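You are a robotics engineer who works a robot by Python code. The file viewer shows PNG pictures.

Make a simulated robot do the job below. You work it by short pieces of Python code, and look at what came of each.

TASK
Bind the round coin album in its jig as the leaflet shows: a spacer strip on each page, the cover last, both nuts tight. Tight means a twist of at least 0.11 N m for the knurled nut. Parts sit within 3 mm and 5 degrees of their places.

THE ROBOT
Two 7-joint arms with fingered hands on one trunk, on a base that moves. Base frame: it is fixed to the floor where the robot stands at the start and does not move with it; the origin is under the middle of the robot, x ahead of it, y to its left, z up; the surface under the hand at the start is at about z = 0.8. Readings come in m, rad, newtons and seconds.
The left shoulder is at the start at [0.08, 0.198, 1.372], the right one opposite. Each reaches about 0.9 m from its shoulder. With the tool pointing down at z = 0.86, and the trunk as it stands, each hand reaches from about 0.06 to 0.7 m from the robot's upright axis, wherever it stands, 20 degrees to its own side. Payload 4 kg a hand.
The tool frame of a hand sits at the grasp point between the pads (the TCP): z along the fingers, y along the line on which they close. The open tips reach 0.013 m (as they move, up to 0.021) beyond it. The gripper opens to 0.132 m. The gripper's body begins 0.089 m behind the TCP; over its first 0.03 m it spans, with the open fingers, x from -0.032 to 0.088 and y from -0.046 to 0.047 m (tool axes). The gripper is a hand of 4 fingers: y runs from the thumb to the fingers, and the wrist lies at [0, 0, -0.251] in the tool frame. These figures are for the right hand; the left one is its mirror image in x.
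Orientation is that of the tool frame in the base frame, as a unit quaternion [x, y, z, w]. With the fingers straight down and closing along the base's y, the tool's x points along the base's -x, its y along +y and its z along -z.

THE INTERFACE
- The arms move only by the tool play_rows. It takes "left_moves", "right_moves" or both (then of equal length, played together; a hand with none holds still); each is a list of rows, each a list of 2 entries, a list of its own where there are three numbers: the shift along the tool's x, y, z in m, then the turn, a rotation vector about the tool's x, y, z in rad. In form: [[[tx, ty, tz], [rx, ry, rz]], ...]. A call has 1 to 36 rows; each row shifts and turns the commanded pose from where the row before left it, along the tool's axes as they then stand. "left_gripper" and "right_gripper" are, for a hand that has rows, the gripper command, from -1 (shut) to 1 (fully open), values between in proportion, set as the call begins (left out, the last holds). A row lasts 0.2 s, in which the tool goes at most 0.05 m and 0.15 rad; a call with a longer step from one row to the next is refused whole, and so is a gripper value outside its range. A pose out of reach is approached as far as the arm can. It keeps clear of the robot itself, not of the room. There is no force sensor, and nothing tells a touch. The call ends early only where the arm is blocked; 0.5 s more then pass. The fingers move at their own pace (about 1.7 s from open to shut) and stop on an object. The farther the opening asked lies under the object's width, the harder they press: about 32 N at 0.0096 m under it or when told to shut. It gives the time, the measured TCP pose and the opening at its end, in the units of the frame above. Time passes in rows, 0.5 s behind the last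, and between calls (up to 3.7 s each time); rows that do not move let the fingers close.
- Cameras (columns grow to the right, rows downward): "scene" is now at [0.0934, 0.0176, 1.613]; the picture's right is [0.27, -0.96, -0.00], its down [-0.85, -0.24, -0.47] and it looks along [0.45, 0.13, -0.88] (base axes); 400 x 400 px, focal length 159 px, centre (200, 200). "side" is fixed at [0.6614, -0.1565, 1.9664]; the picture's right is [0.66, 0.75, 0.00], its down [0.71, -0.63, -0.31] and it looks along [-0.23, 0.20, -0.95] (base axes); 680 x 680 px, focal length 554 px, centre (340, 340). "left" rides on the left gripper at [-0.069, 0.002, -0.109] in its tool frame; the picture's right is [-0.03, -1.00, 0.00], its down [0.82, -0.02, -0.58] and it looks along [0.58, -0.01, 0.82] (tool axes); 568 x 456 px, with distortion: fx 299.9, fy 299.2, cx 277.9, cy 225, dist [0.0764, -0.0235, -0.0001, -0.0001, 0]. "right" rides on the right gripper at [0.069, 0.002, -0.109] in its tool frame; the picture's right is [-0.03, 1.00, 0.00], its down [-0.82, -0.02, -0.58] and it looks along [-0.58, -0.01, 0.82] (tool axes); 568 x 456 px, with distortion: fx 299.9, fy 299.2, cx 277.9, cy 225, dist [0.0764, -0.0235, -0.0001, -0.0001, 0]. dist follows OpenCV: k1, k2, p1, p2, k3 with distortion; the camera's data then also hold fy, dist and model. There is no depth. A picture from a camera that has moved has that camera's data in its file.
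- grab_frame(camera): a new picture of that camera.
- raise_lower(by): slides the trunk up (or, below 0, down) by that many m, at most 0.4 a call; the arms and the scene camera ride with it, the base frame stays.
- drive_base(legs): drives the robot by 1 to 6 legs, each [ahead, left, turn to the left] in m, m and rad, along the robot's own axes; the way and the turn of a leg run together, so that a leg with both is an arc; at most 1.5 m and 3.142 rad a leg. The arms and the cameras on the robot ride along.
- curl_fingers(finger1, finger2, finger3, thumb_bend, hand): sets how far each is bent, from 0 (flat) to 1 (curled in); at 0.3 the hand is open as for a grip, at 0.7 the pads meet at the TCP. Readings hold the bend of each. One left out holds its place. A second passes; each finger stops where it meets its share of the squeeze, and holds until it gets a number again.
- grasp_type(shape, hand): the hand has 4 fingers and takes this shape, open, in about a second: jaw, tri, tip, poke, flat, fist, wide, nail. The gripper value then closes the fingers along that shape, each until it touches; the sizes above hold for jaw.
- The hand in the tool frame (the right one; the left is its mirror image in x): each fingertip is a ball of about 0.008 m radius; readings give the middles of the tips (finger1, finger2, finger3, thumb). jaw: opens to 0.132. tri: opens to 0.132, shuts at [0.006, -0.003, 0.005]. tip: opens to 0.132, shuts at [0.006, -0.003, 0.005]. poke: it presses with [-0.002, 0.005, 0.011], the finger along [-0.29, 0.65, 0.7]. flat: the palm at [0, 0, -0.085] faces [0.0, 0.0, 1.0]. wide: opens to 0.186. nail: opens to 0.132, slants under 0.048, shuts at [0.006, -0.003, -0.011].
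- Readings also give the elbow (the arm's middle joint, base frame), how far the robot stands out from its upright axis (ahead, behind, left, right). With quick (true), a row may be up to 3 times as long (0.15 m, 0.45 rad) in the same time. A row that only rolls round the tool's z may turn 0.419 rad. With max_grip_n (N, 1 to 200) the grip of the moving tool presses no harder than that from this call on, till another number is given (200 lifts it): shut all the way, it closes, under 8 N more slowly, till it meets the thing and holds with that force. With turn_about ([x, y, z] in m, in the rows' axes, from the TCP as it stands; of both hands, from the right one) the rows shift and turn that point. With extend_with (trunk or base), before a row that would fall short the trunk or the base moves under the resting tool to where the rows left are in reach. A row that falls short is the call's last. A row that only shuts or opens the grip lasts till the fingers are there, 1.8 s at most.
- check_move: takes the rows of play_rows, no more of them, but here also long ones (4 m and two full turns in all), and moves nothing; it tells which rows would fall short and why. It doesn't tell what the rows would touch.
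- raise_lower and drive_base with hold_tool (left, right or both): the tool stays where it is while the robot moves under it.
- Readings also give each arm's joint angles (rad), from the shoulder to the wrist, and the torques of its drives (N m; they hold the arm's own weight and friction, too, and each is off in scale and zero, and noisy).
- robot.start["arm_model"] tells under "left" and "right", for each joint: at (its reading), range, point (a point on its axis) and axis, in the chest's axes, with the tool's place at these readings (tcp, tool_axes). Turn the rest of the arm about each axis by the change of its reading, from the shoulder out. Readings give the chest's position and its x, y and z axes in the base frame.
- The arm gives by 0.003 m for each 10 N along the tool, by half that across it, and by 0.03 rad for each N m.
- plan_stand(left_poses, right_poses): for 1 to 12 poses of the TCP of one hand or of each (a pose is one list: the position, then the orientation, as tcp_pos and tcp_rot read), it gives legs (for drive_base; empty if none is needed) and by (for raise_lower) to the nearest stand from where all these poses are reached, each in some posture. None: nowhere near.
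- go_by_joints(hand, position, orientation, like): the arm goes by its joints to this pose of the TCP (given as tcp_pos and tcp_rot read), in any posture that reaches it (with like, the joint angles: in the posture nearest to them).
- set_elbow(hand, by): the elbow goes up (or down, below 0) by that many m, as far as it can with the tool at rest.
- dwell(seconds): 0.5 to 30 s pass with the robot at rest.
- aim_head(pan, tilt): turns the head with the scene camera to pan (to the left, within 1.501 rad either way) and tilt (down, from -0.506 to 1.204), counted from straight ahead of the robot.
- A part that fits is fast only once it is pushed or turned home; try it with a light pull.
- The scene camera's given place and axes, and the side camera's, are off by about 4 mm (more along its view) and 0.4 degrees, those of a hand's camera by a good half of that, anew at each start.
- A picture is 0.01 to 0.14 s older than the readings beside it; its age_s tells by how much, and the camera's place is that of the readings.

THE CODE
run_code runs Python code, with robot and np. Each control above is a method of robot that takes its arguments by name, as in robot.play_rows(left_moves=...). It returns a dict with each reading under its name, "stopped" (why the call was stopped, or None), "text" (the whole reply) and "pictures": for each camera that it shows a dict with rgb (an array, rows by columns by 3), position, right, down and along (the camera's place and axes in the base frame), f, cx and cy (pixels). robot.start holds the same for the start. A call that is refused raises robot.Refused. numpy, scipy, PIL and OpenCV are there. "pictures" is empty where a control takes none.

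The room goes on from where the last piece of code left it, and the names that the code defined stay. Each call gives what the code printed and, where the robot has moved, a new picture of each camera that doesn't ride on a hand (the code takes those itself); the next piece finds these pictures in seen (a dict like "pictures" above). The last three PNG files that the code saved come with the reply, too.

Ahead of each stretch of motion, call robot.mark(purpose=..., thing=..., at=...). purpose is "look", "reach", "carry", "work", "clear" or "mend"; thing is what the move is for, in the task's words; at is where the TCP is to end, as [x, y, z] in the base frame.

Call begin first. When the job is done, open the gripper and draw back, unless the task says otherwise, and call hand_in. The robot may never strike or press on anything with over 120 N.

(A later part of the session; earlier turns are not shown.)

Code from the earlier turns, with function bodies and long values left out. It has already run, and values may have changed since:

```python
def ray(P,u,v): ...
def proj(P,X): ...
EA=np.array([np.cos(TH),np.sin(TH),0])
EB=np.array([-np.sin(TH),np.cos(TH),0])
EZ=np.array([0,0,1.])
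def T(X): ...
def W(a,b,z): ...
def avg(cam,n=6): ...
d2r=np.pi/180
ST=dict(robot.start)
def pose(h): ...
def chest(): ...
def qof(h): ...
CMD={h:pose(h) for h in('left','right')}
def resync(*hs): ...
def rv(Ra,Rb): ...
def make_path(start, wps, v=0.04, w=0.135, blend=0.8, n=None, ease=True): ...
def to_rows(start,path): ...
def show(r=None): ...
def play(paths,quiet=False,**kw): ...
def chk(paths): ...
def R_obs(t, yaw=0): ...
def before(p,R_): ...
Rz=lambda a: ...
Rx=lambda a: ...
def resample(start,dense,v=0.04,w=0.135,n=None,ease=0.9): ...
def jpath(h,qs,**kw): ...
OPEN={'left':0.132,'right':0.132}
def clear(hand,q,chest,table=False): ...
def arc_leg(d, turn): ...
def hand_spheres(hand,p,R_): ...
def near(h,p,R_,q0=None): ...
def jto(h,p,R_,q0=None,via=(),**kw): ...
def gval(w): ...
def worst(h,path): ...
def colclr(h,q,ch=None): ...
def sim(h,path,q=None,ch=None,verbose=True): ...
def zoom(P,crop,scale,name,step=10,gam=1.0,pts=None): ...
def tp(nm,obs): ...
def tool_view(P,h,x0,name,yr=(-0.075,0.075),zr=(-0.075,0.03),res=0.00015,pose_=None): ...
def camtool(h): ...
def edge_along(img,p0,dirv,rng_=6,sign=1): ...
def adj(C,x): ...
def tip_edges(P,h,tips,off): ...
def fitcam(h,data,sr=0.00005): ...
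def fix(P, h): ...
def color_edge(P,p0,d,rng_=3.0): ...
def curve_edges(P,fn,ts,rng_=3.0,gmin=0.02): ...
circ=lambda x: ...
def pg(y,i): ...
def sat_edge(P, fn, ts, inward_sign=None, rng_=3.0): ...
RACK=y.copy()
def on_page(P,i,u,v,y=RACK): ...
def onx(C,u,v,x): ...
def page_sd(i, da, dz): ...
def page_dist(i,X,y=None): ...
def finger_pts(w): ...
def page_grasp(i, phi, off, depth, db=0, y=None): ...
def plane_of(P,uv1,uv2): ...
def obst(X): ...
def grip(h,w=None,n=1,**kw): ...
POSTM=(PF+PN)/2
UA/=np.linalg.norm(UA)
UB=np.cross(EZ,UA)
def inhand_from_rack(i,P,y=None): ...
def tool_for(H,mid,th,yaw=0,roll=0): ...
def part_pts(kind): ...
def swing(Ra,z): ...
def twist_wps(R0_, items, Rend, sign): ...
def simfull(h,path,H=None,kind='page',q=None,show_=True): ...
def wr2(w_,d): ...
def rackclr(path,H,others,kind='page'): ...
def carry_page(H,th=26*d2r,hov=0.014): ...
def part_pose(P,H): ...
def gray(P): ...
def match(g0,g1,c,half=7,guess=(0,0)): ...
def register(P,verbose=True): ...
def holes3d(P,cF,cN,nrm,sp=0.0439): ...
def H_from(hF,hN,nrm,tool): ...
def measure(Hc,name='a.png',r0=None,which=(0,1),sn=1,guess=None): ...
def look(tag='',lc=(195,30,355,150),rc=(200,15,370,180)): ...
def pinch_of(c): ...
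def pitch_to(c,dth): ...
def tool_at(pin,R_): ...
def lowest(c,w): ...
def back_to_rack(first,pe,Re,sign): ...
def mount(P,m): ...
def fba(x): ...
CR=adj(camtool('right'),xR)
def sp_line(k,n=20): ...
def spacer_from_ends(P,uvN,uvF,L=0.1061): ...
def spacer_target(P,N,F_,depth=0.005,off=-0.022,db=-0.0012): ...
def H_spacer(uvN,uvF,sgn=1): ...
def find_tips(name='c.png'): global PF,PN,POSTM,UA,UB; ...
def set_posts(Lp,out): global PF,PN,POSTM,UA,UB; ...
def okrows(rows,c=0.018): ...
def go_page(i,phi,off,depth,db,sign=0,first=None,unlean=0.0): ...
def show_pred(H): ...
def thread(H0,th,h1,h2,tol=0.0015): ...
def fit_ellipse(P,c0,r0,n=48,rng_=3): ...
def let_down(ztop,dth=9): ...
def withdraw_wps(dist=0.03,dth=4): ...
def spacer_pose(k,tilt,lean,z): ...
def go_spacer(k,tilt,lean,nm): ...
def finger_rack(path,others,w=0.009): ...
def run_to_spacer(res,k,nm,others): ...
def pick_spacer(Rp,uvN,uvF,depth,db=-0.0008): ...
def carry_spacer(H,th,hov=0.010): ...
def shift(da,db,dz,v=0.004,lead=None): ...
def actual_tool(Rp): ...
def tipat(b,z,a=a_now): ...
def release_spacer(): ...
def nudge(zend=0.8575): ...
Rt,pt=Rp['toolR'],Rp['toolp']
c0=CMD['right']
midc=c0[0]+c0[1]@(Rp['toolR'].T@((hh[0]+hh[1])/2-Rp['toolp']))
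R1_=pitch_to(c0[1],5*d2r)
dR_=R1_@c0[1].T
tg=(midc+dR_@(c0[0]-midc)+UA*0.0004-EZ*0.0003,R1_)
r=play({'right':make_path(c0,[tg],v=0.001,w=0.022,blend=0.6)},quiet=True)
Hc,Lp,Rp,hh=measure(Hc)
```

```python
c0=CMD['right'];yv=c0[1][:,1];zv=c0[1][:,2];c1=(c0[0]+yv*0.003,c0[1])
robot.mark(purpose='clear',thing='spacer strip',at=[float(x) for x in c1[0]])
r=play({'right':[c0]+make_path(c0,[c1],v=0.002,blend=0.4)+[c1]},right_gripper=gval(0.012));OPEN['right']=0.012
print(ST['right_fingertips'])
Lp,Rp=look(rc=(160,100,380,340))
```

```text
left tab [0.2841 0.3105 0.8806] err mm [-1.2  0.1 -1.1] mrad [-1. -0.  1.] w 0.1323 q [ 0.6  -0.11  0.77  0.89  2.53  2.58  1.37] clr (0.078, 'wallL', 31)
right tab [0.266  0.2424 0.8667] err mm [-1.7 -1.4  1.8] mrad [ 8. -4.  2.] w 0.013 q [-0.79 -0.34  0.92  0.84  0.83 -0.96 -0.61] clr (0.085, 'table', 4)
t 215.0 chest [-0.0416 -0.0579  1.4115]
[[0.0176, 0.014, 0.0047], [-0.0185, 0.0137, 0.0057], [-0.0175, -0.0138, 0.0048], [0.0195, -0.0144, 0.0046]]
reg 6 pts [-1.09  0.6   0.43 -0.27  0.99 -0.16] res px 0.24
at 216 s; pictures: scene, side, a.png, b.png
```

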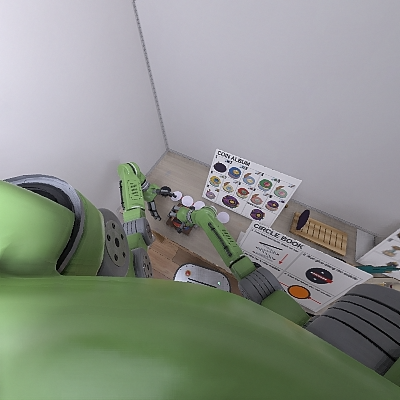

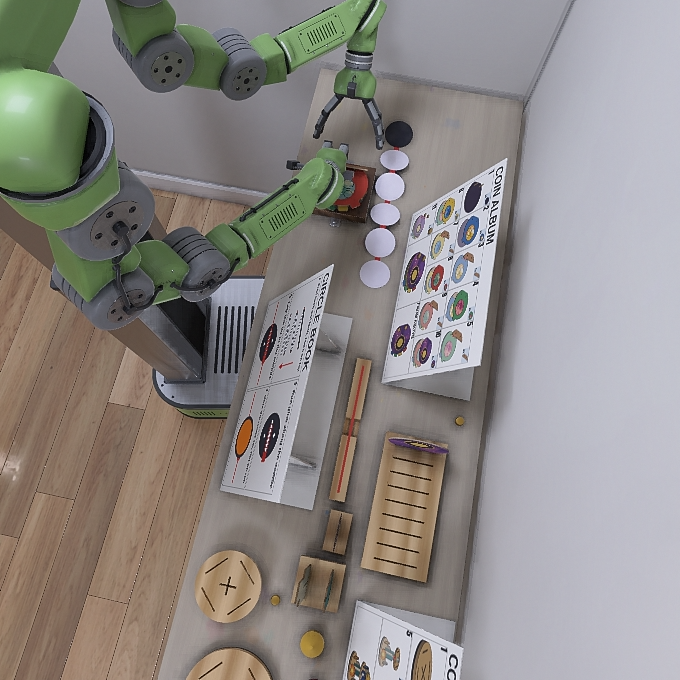

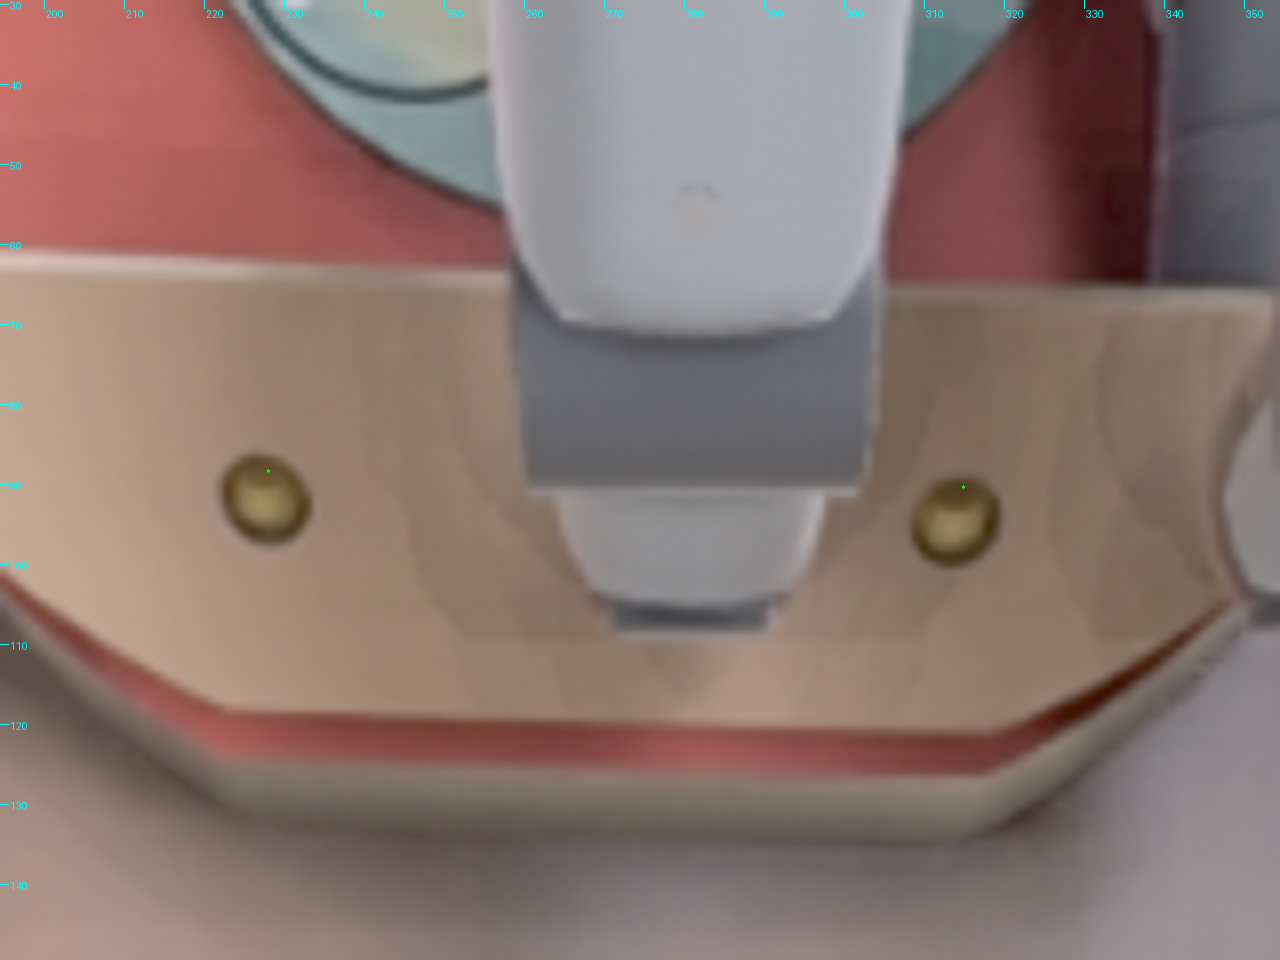

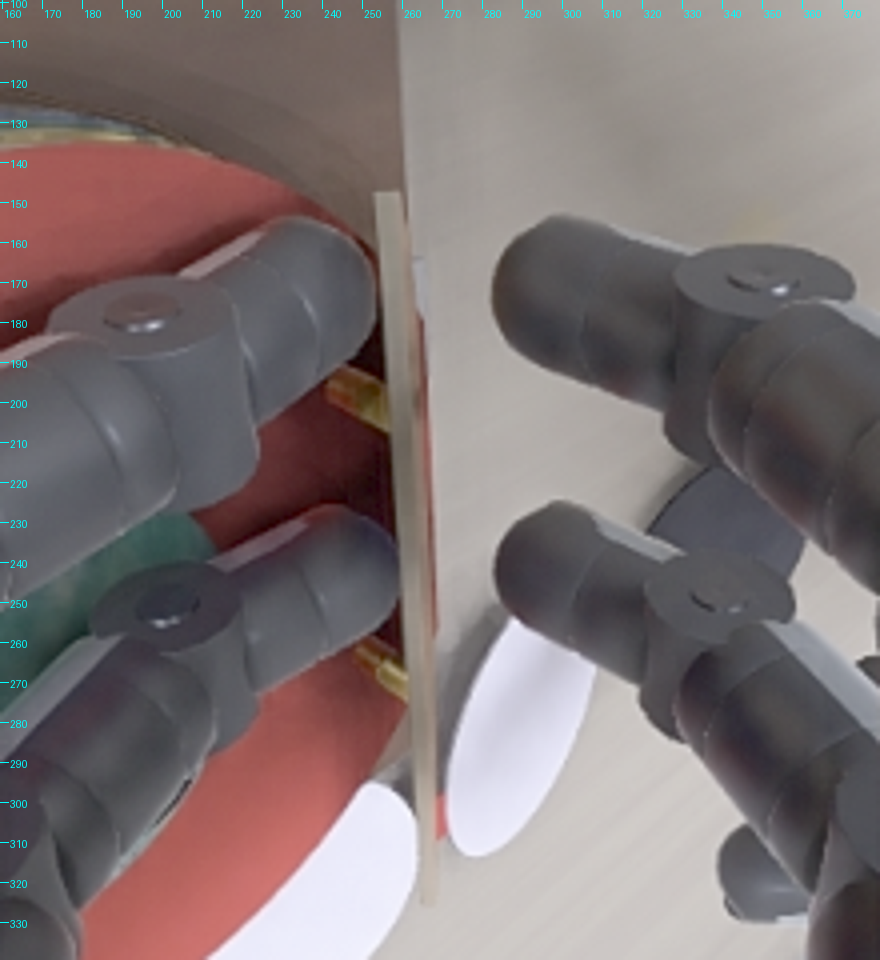

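```python
c0=CMD['right'];zv=c0[1][:,2];dirw=-(zv*0.45+UB*0.55);dirw/=np.linalg.norm(dirw)
c2=(c0[0]+dirw*0.012,c0[1]);c3=(c2[0]-zv*0.006+EZ*0.006,c0[1])
robot.mark(purpose='clear',thing='spacer strip',at=[float(x) for x in c3[0]])
r=play({'right':make_path(c0,[c2+(0.003,),c3+(0.006,)],blend=0.6)})
Lp,Rp=look(lc=(150,0,400,170),rc=(100,100,380,340))
```

```text
left tab [0.2841 0.3105 0.8806] err mm [-1.2  0.1 -1.1] mrad [-1. -0.  1.] w 0.1323 q [ 0.6  -0.11  0.77  0.89  2.53  2.58  1.37] clr (0.078, 'wallL', 31)
right tab [0.2671 0.2271 0.883 ] err mm [-1.  -1.2  3.7] mrad [ 4. -3. -2.] w 0.013 q [-0.76 -0.42  0.97  0.9   0.85 -1.01 -0.59] clr (0.082, 'circ', 29)
t 218.1 chest [-0.0415 -0.0579  1.4115]
reg 6 pts [-1.07  0.53  0.54 -0.34  1.45  0.22] res px 0.38
at 218 s; pictures: scene, side, a.png, b.png
```

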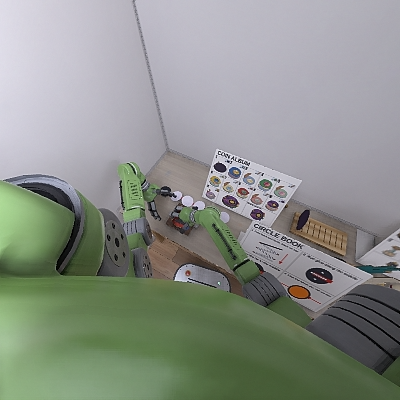

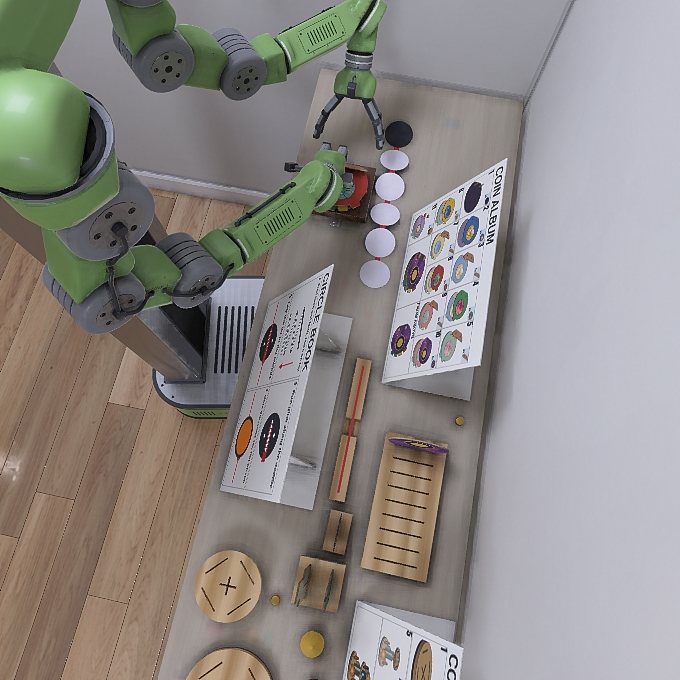

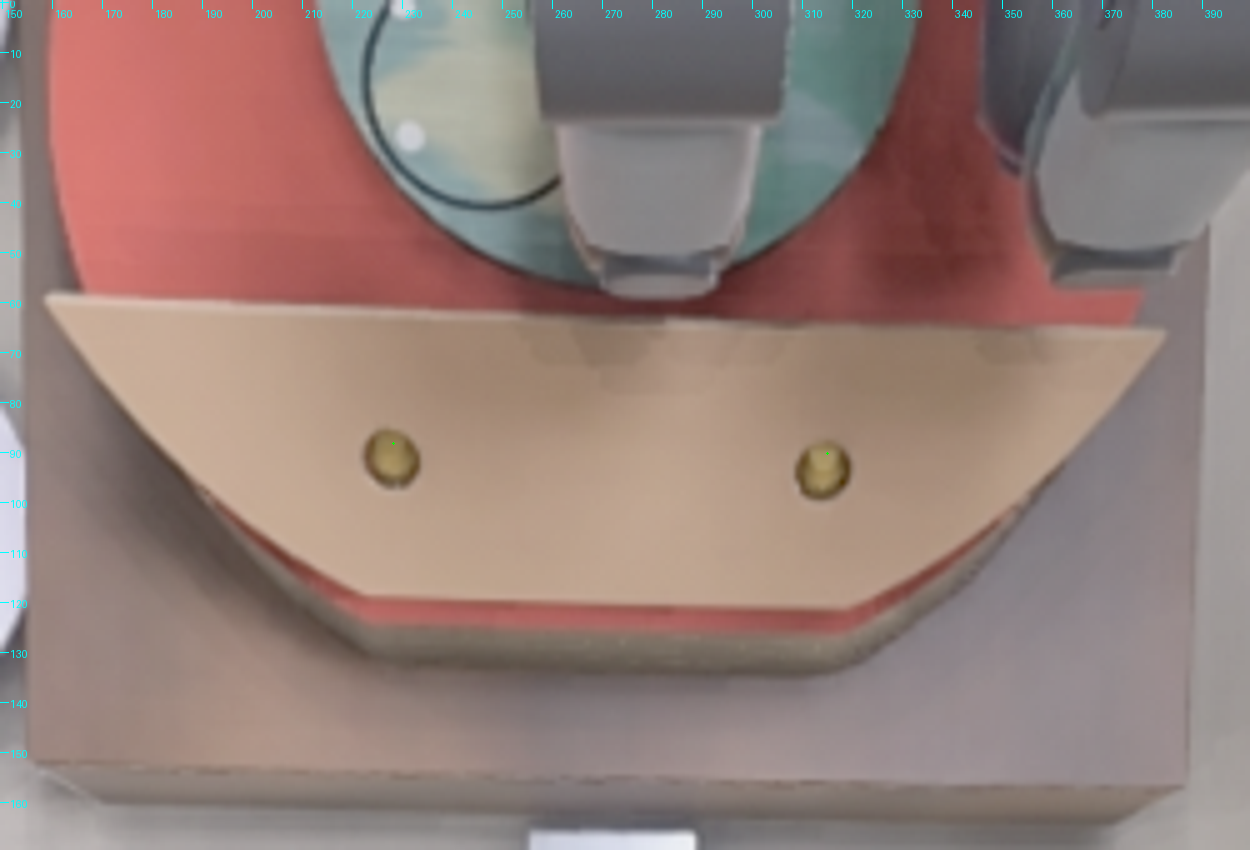

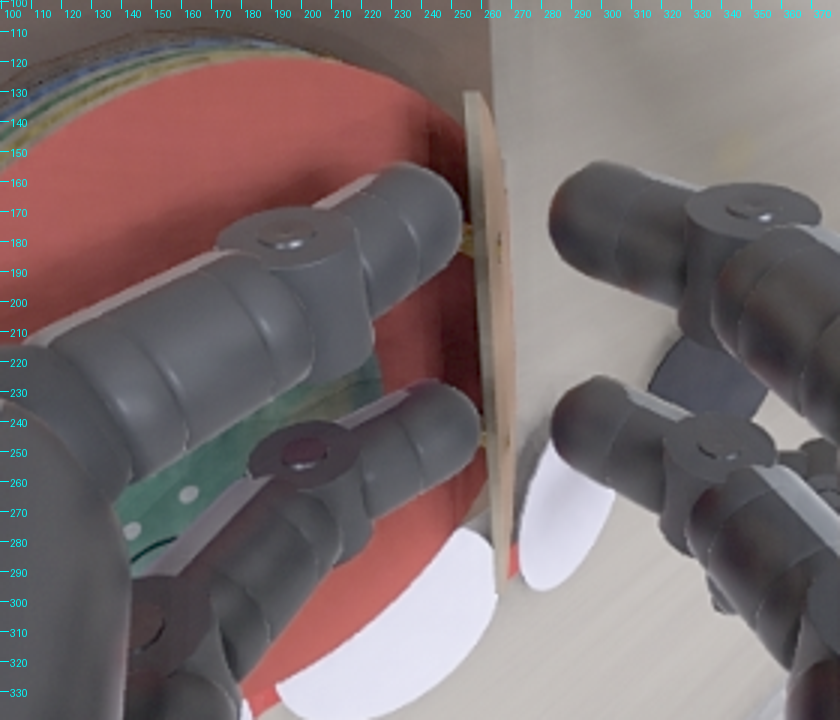

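```python
Lp,Rp=nudge(0.8585)
```

```text
8 0.8502218216347903
left tab [0.2841 0.3105 0.8806] err mm [-1.2  0.1 -1.1] mrad [-1. -0.  1.] w 0.1323 q [ 0.6  -0.11  0.77  0.89  2.53  2.58  1.37] clr (0.077, 'wallL', 31)
right tab [0.2661 0.2419 0.8738] err mm [-2.  -0.9  2. ] mrad [ 6. -3. -2.] w 0.013 q [-0.79 -0.36  0.93  0.86  0.84 -0.97 -0.6 ] clr (0.088, 'circ', 29)
t 220.2 chest [-0.0415 -0.0578  1.4115]
reg 6 pts [-1.12  0.54  0.49 -0.48  1.07 -0.03] res px 0.42
at 220 s; pictures: scene, side, a.png, b.png
```

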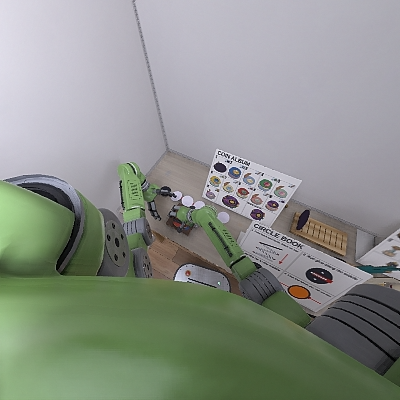

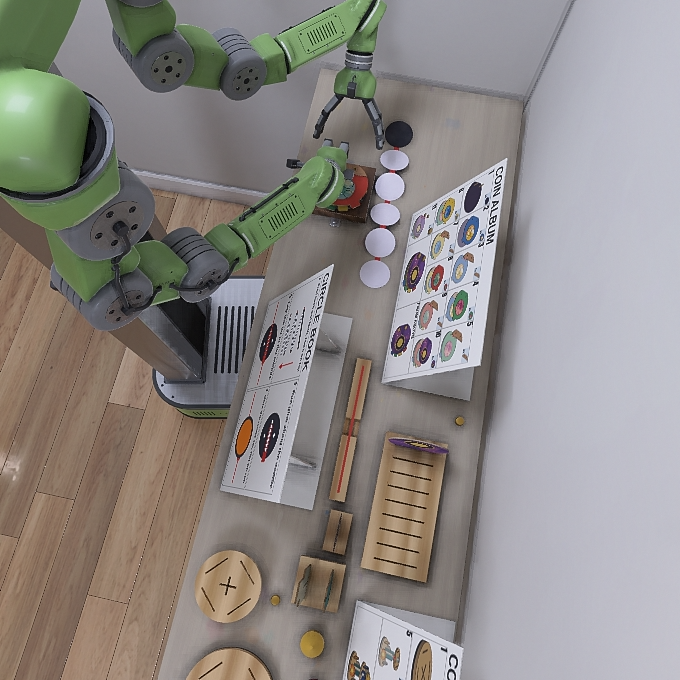

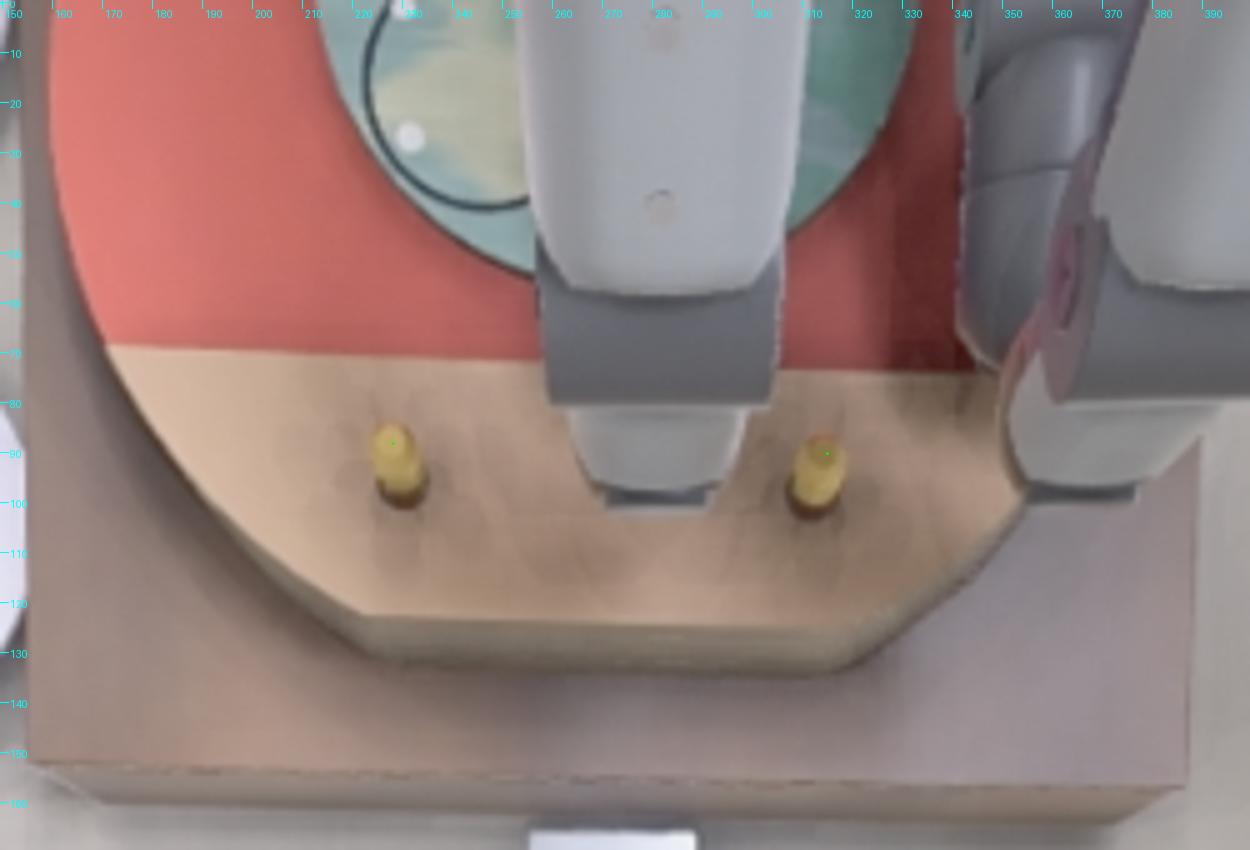

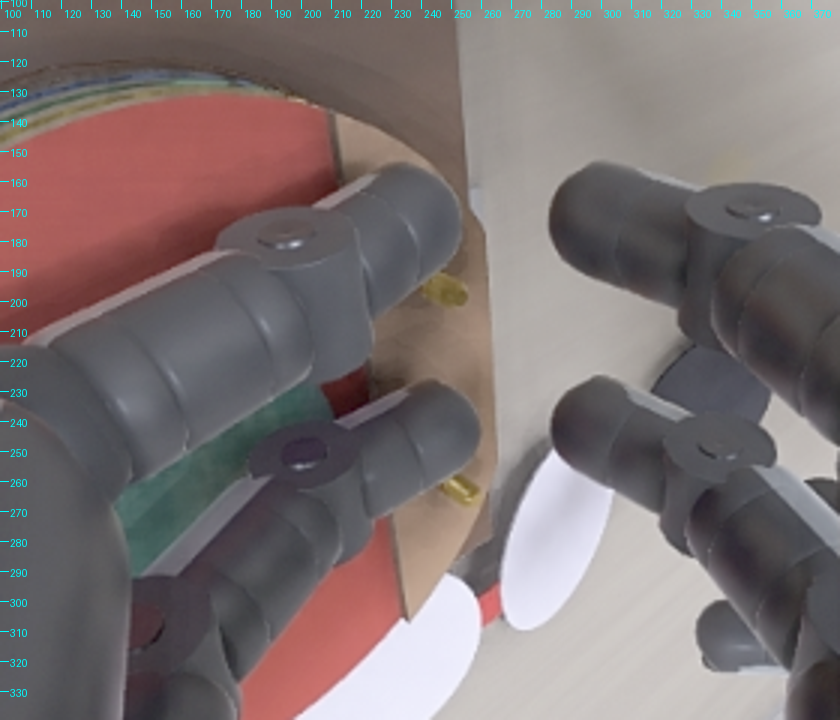

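```python
sd_=avg('side',8)
tt_=np.linspace(-1.5,1.5,25)
RACK[3]=-0.3580;RACK[8]=0.03
zoom(sd_,(375,405,475,475),12,'a.png',gam=0.8,pts=[proj(sd_,pg(RACK,0)(t))+np.array([0.3,-2.6]) for t in tt_])
c0=CMD['right']
first=[(c0[0]+EZ*0.02-EB*0.022,c0[1],0.025),(c0[0]+EZ*0.045-EB*0.055,c0[1],0.04)]
pG,RG,upP,pathR,rows=go_page(0,11,0.0,0.0495,-0.001,first=first,unlean=0.0)
r=chk({'right':pathR+[(pG,RG)]});fr=finger_rack(pathR,[0]);print(fr,okrows(rows))
```

```text
inside [0.007328850401761684, 0.007328850401761684] [ 0.5676 -0.359   0.9189]
rows 23 min clr (0.036, 'wall', 31) part 9 col 0.016 e 0.0001 dq 0.19
tool z [-0.1912 -0.0265 -0.9812] q end [ 0.42  0.54  0.47  0.54  0.68 -2.15 -1.02]
every row is in reach
right fingertips at the last pose, as now bent (base frame): [[0.645, 0.054, 0.92], [0.674, 0.074, 0.914], [0.69, 0.052, 0.915], [0.661, 0.031, 0.922]]
0.0124 True
at 220 s; pictures: scene, side, a.png
```

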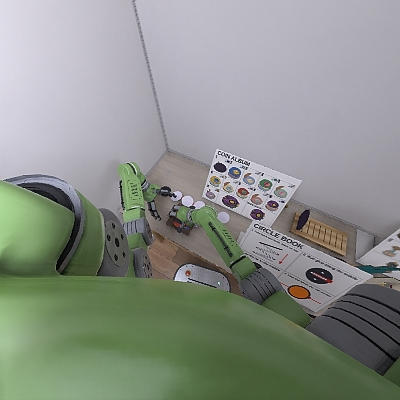

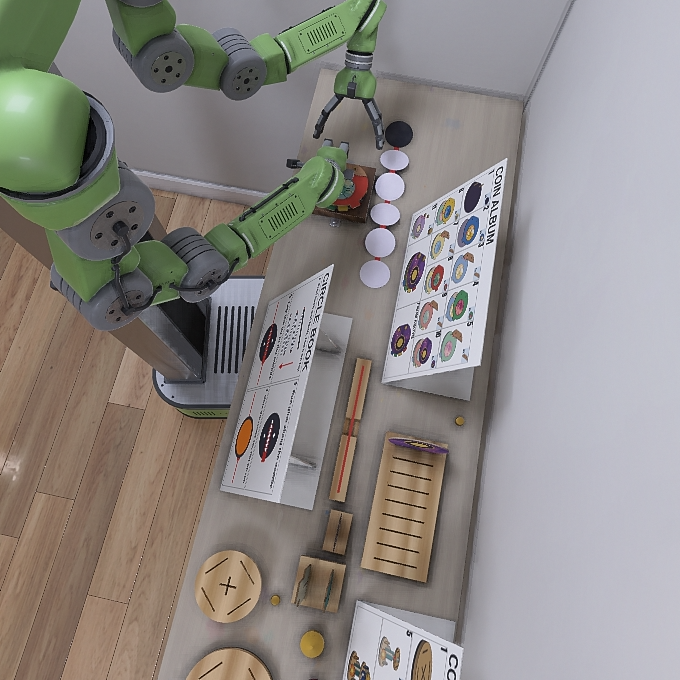

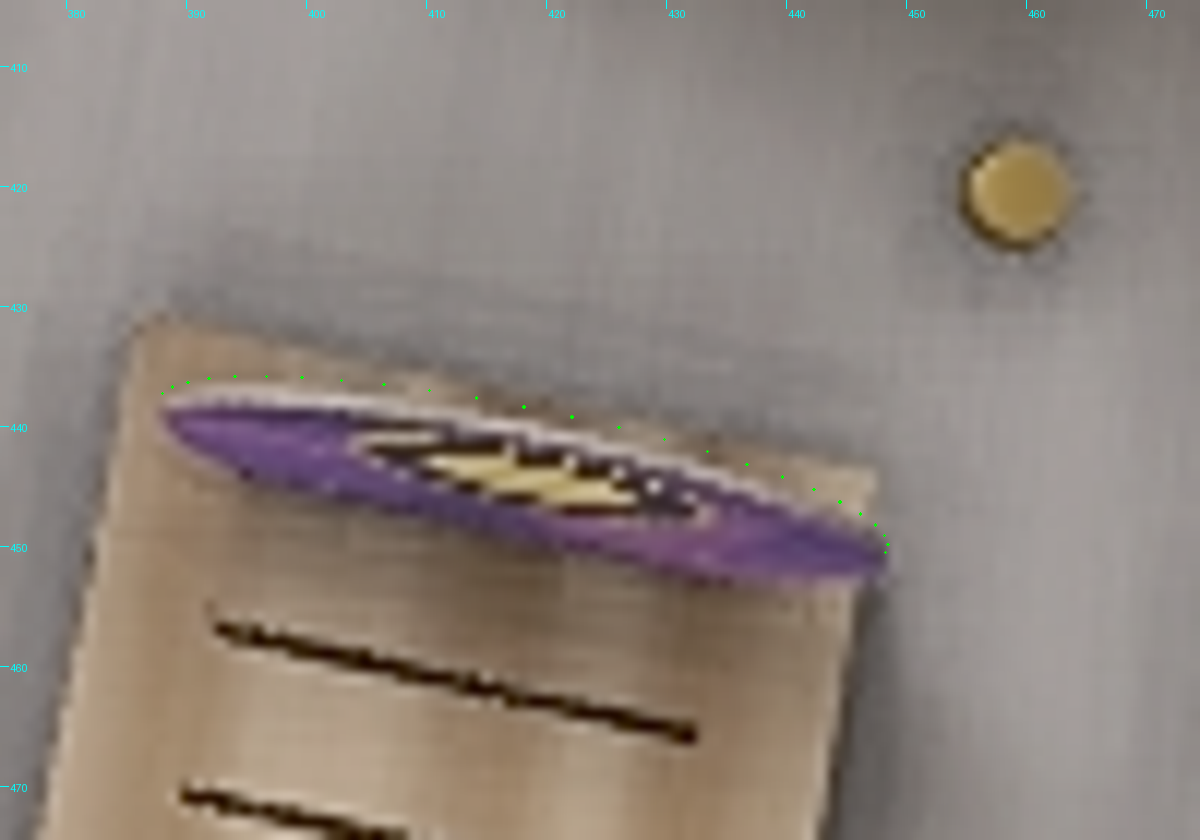

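```python
RACK[3]=-0.3602;RACK[8]=0.003
pG,RG,upP,pathR,rows=go_page(0,11,0.0,0.0495,-0.0005,first=first,unlean=0.0)
r=chk({'right':pathR+[(pG,RG)]});fr=finger_rack(pathR,[0]);print(fr,okrows(rows))
if okrows(rows) and r['text'].startswith('every') and fr>0.004:
    robot.mark(purpose='reach',thing='cover',at=[float(x) for x in pG])
    r=play({'right':pathR},right_gripper=gval(0.011));OPEN['right']=0.011
    Rp=fix(avg('right',6),'right');print('tool-cmd',1000*T(Rp['toolp']-CMD['right'][0]));RN1=Rp
    zoom(Rp,(170,20,450,340),4,'b.png',gam=0.7,pts=[proj(Rp,pg(RACK,0)(t)) for t in np.linspace(-1.2,1.2,25)]+[proj(Rp,W(0.640,-0.283,0.815))])
    Lp,out=find_tips()
```

```text
inside [0.007328850401761684, 0.007328850401761677] [ 0.5676 -0.3621  0.9189]
rows 23 min clr (0.037, 'wall', 31) part 9 col 0.016 e 0.0001 dq 0.19
tool z [-0.1908  0.     -0.9816] q end [ 0.44  0.55  0.45  0.54  0.7  -2.15 -1.04]
every row is in reach
right fingertips at the last pose, as now bent (base frame): [[0.647, 0.051, 0.921], [0.676, 0.071, 0.914], [0.692, 0.05, 0.914], [0.663, 0.028, 0.921]]
0.0129 True
left tab [0.2849 0.3104 0.881 ] err mm [-0.4  0.  -0.7] mrad [-1.  2.  0.] w 0.1323 q [ 0.6  -0.12  0.78  0.89  2.52  2.58  1.37] clr (0.079, 'wallL', 31)
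right tab [ 0.5675 -0.3613  0.9508] err mm [-0.1  0.7  3.9] mrad [ 1. -1. -1.] w 0.0103 q [ 0.44  0.48  0.65  0.48  0.77 -2.25 -0.98] clr (0.037, 'wall', 31)
t 225.5 chest [-0.0391 -0.0599  1.4105]
tool-cmd [-1.3086  0.6543  3.6221]
reg 6 pts [-0.4   0.47 -0.01  0.12  0.88 -0.91] res px 0.22
at 226 s; pictures: scene, side, b.png, c.png
```

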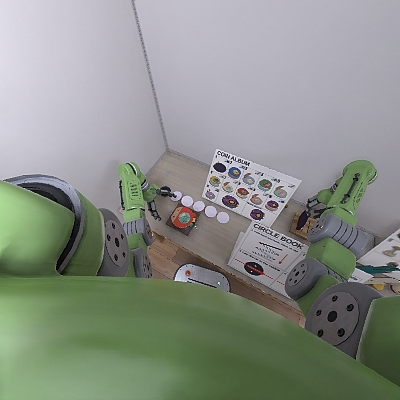

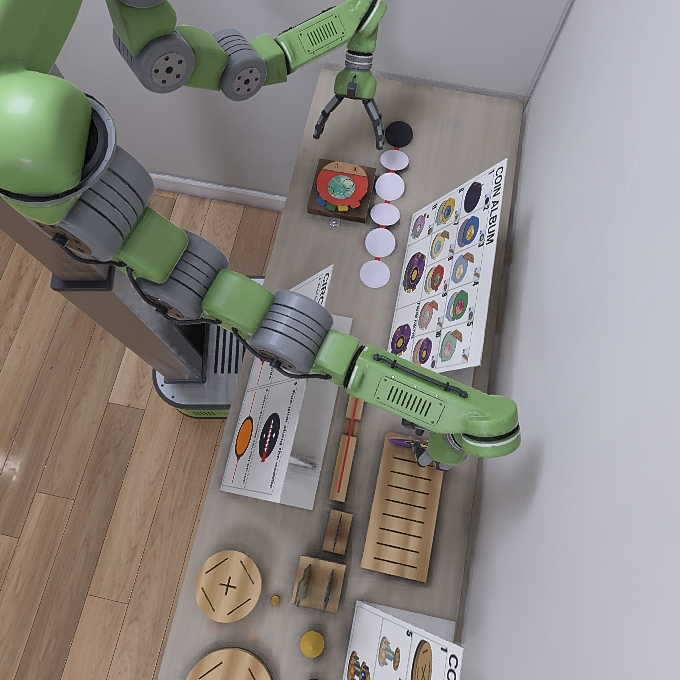

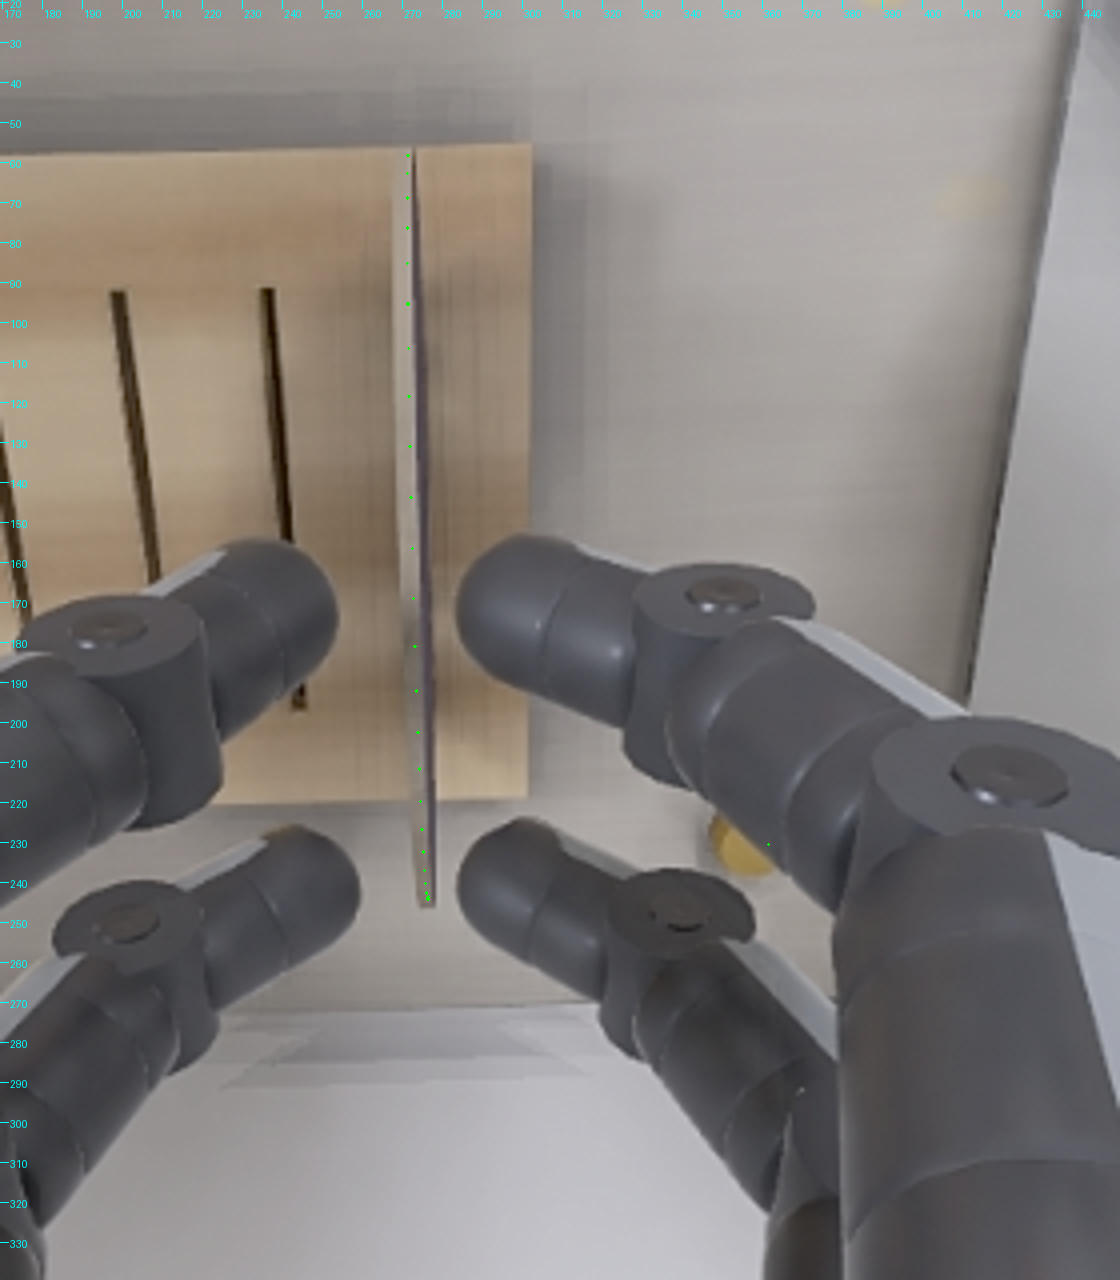

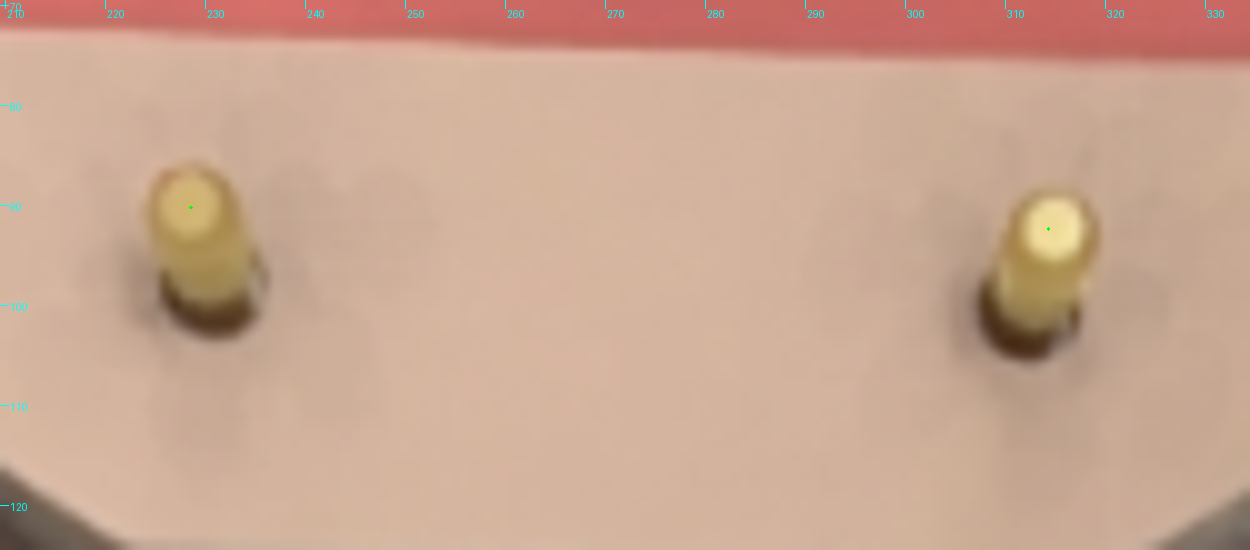

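```python
set_posts(Lp,[(228.3,89.9),(314.9,92.2)])
c0=CMD['right'];tg=pG-EZ*0.0012+EB*0.0008+EA*0.001
r=play({'right':make_path(c0,[(tg,RG)],v=0.009,blend=0.6)},quiet=True);print(r['stopped'])
Rp=fix(avg('right',3),'right');RN1b=Rp;print('tool-cmd',1000*T(Rp['toolp']-CMD['right'][0]),'tool-pG',1000*T(Rp['toolp']-pG))
if not r['stopped']:
    grip('right');OPEN['right']=0.003
    Rq=fix(avg('right',5),'right');RN1c=Rq;print('tool-cmd',1000*T(Rq['toolp']-CMD['right'][0]))
    zoom(Rq,(170,20,450,340),4,'b.png',gam=0.7,pts=[proj(Rq,pg(RACK,0)(t)) for t in np.linspace(-1.2,1.2,25)]+[proj(Rq,W(0.640,-0.283,0.815))])
    H=inhand_from_rack(0,Rp);H=(H[0]+np.array([-0.003,0,-0.001]),H[1]);print(H)
    for th_ in (24,26):
        pathR=carry_page(H,th=th_*d2r,hov=0.015);rows=simfull('right',pathR,H,'page',show_=0);print(okrows(rows))
```

```text
posts moved mm [ 0.46 -0.26  0.  ] [ 0.42 -0.19  0.  ] sp 0.043740939817251426
None
tool-cmd [-0.2701  0.0251  2.6811] tool-pG [0.7299 0.8251 1.4811]
right width 0.0001 tips [[0.0173, 0.0058, 0.0041], [-0.0186, 0.0063, 0.0053], [-0.0177, -0.0062, 0.0035], [0.0188, -0.0057, 0.0054]] stopped None
tool-cmd [-2.1485  0.1278  1.9605]
(array([-0.0103,  0.    ,  0.0944]), array([[ 0.9814, -0.1918,  0.    ],
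       [ 0.    ,  0.    , -1.    ],
       [ 0.1918,  0.9814,  0.    ]]))
rows 34 min clr (0.023, 'circ', 31) part 0.044 col 0.014 e 0.0001 dq 0.23
True
rows 34 min clr (0.03, 'circ', 31) part 0.044 col 0.014 e 0.0001 dq 0.24
True
at 228 s; pictures: scene, side, b.png
```

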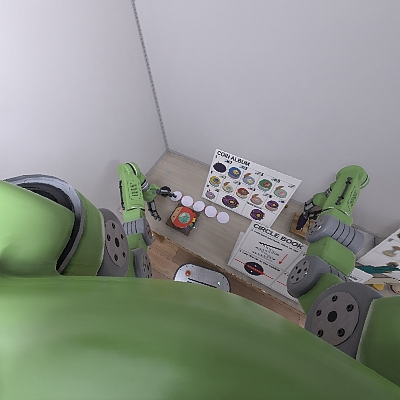

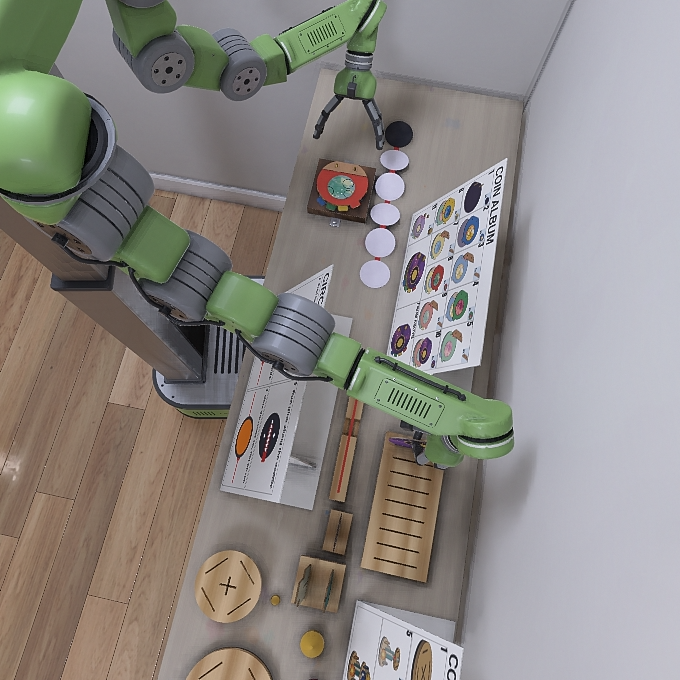

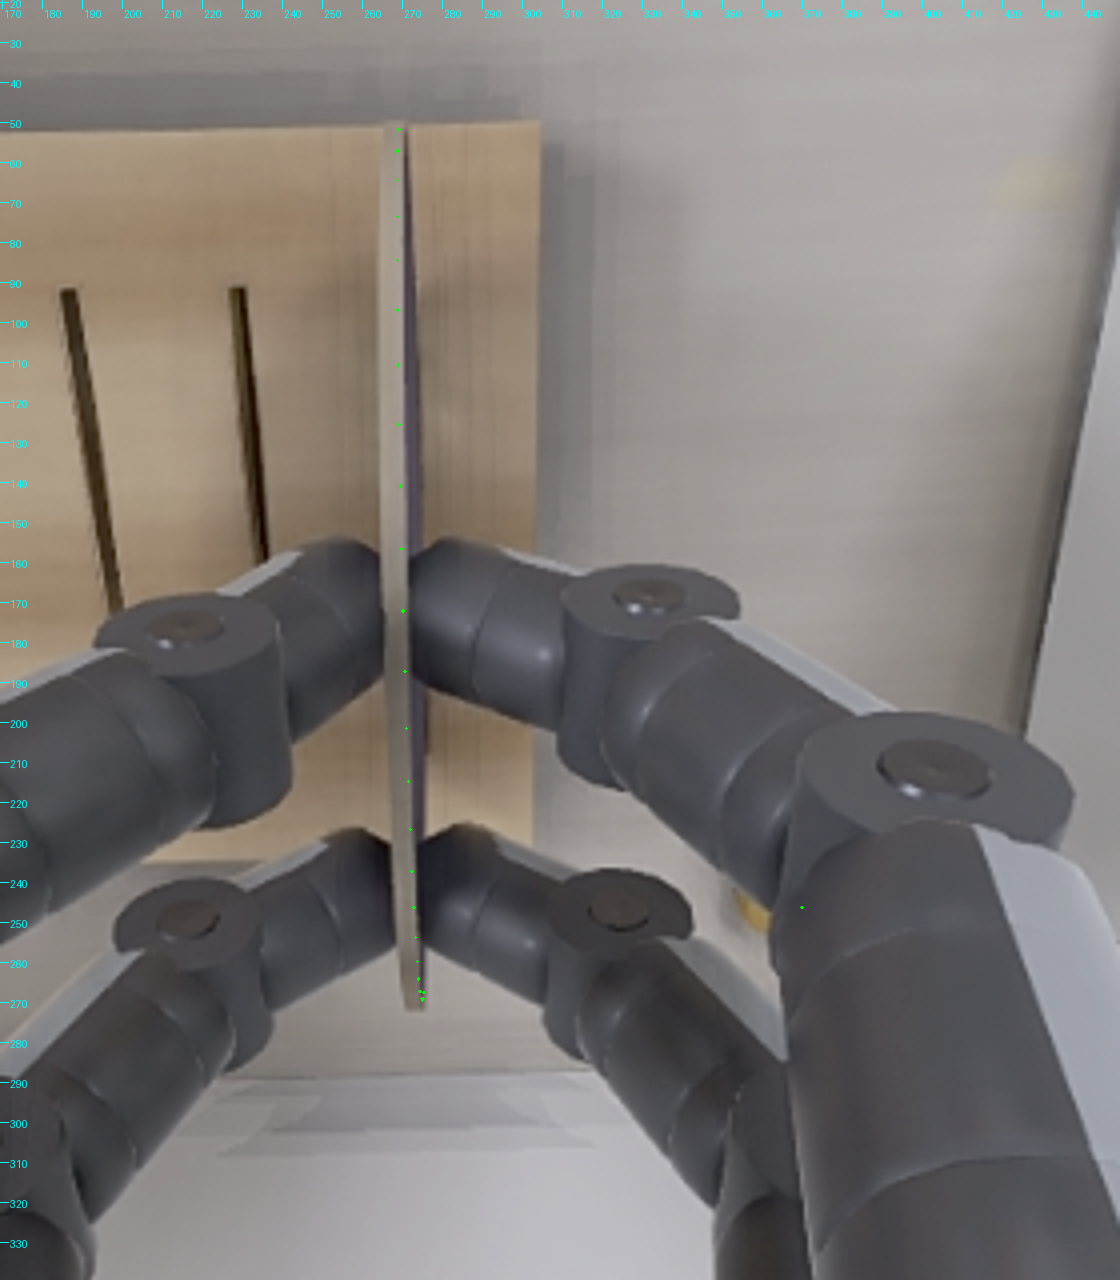

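```python
TH_C=24.5*d2r
pathR=carry_page(H,th=TH_C,hov=0.015);rows=simfull('right',pathR,H,'page',show_=0);r=chk({'right':pathR})
if okrows(rows) and r['text'].startswith('every'):
    robot.mark(purpose='carry',thing='cover',at=[float(x) for x in tool_for(H,POSTM-EZ*0.003,TH_C)[0]])
    r=play({'right':pathR})
    Lp,Rp=show_pred(H);print(ST['right_fingertips'])
```

```text
rows 34 min clr (0.025, 'circ', 31) part 0.044 col 0.014 e 0.0001 dq 0.24
every row is in reach
right fingertips at the last pose, as now bent (base frame): [[0.14, 0.308, 0.906], [0.108, 0.292, 0.903], [0.105, 0.295, 0.914], [0.138, 0.313, 0.917]]
left tab [0.2835 0.3119 0.8822] err mm [-1.8  1.5  0.5] mrad [-1.  1.  1.] w 0.1323 q [ 0.6  -0.13  0.82  0.87  2.51  2.6   1.36] clr (0.079, 'wallL', 31)
right tab [0.2776 0.1639 0.9124] err mm [-2.3  0.1  2.2] mrad [-4. -0. -6.] w 0.0001 q [-0.65 -0.88  1.17  0.97  1.4  -0.56  1.75] clr (0.029, 'circ', 31)
t 236.0 chest [-0.0421 -0.0593  1.4031]
reg 6 pts [-1.52 -1.17 -0.37 -0.65  0.78  1.84] res px 0.34
[array([222.3441,  73.4694]), array([319.4778,  76.0672])]
[[0.0173, 0.0058, 0.0041], [-0.0188, 0.0063, 0.0043], [-0.0177, -0.0062, 0.0035], [0.0193, -0.0048, 0.0031]]
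at 236 s; pictures: scene, side, a.png, b.png
```

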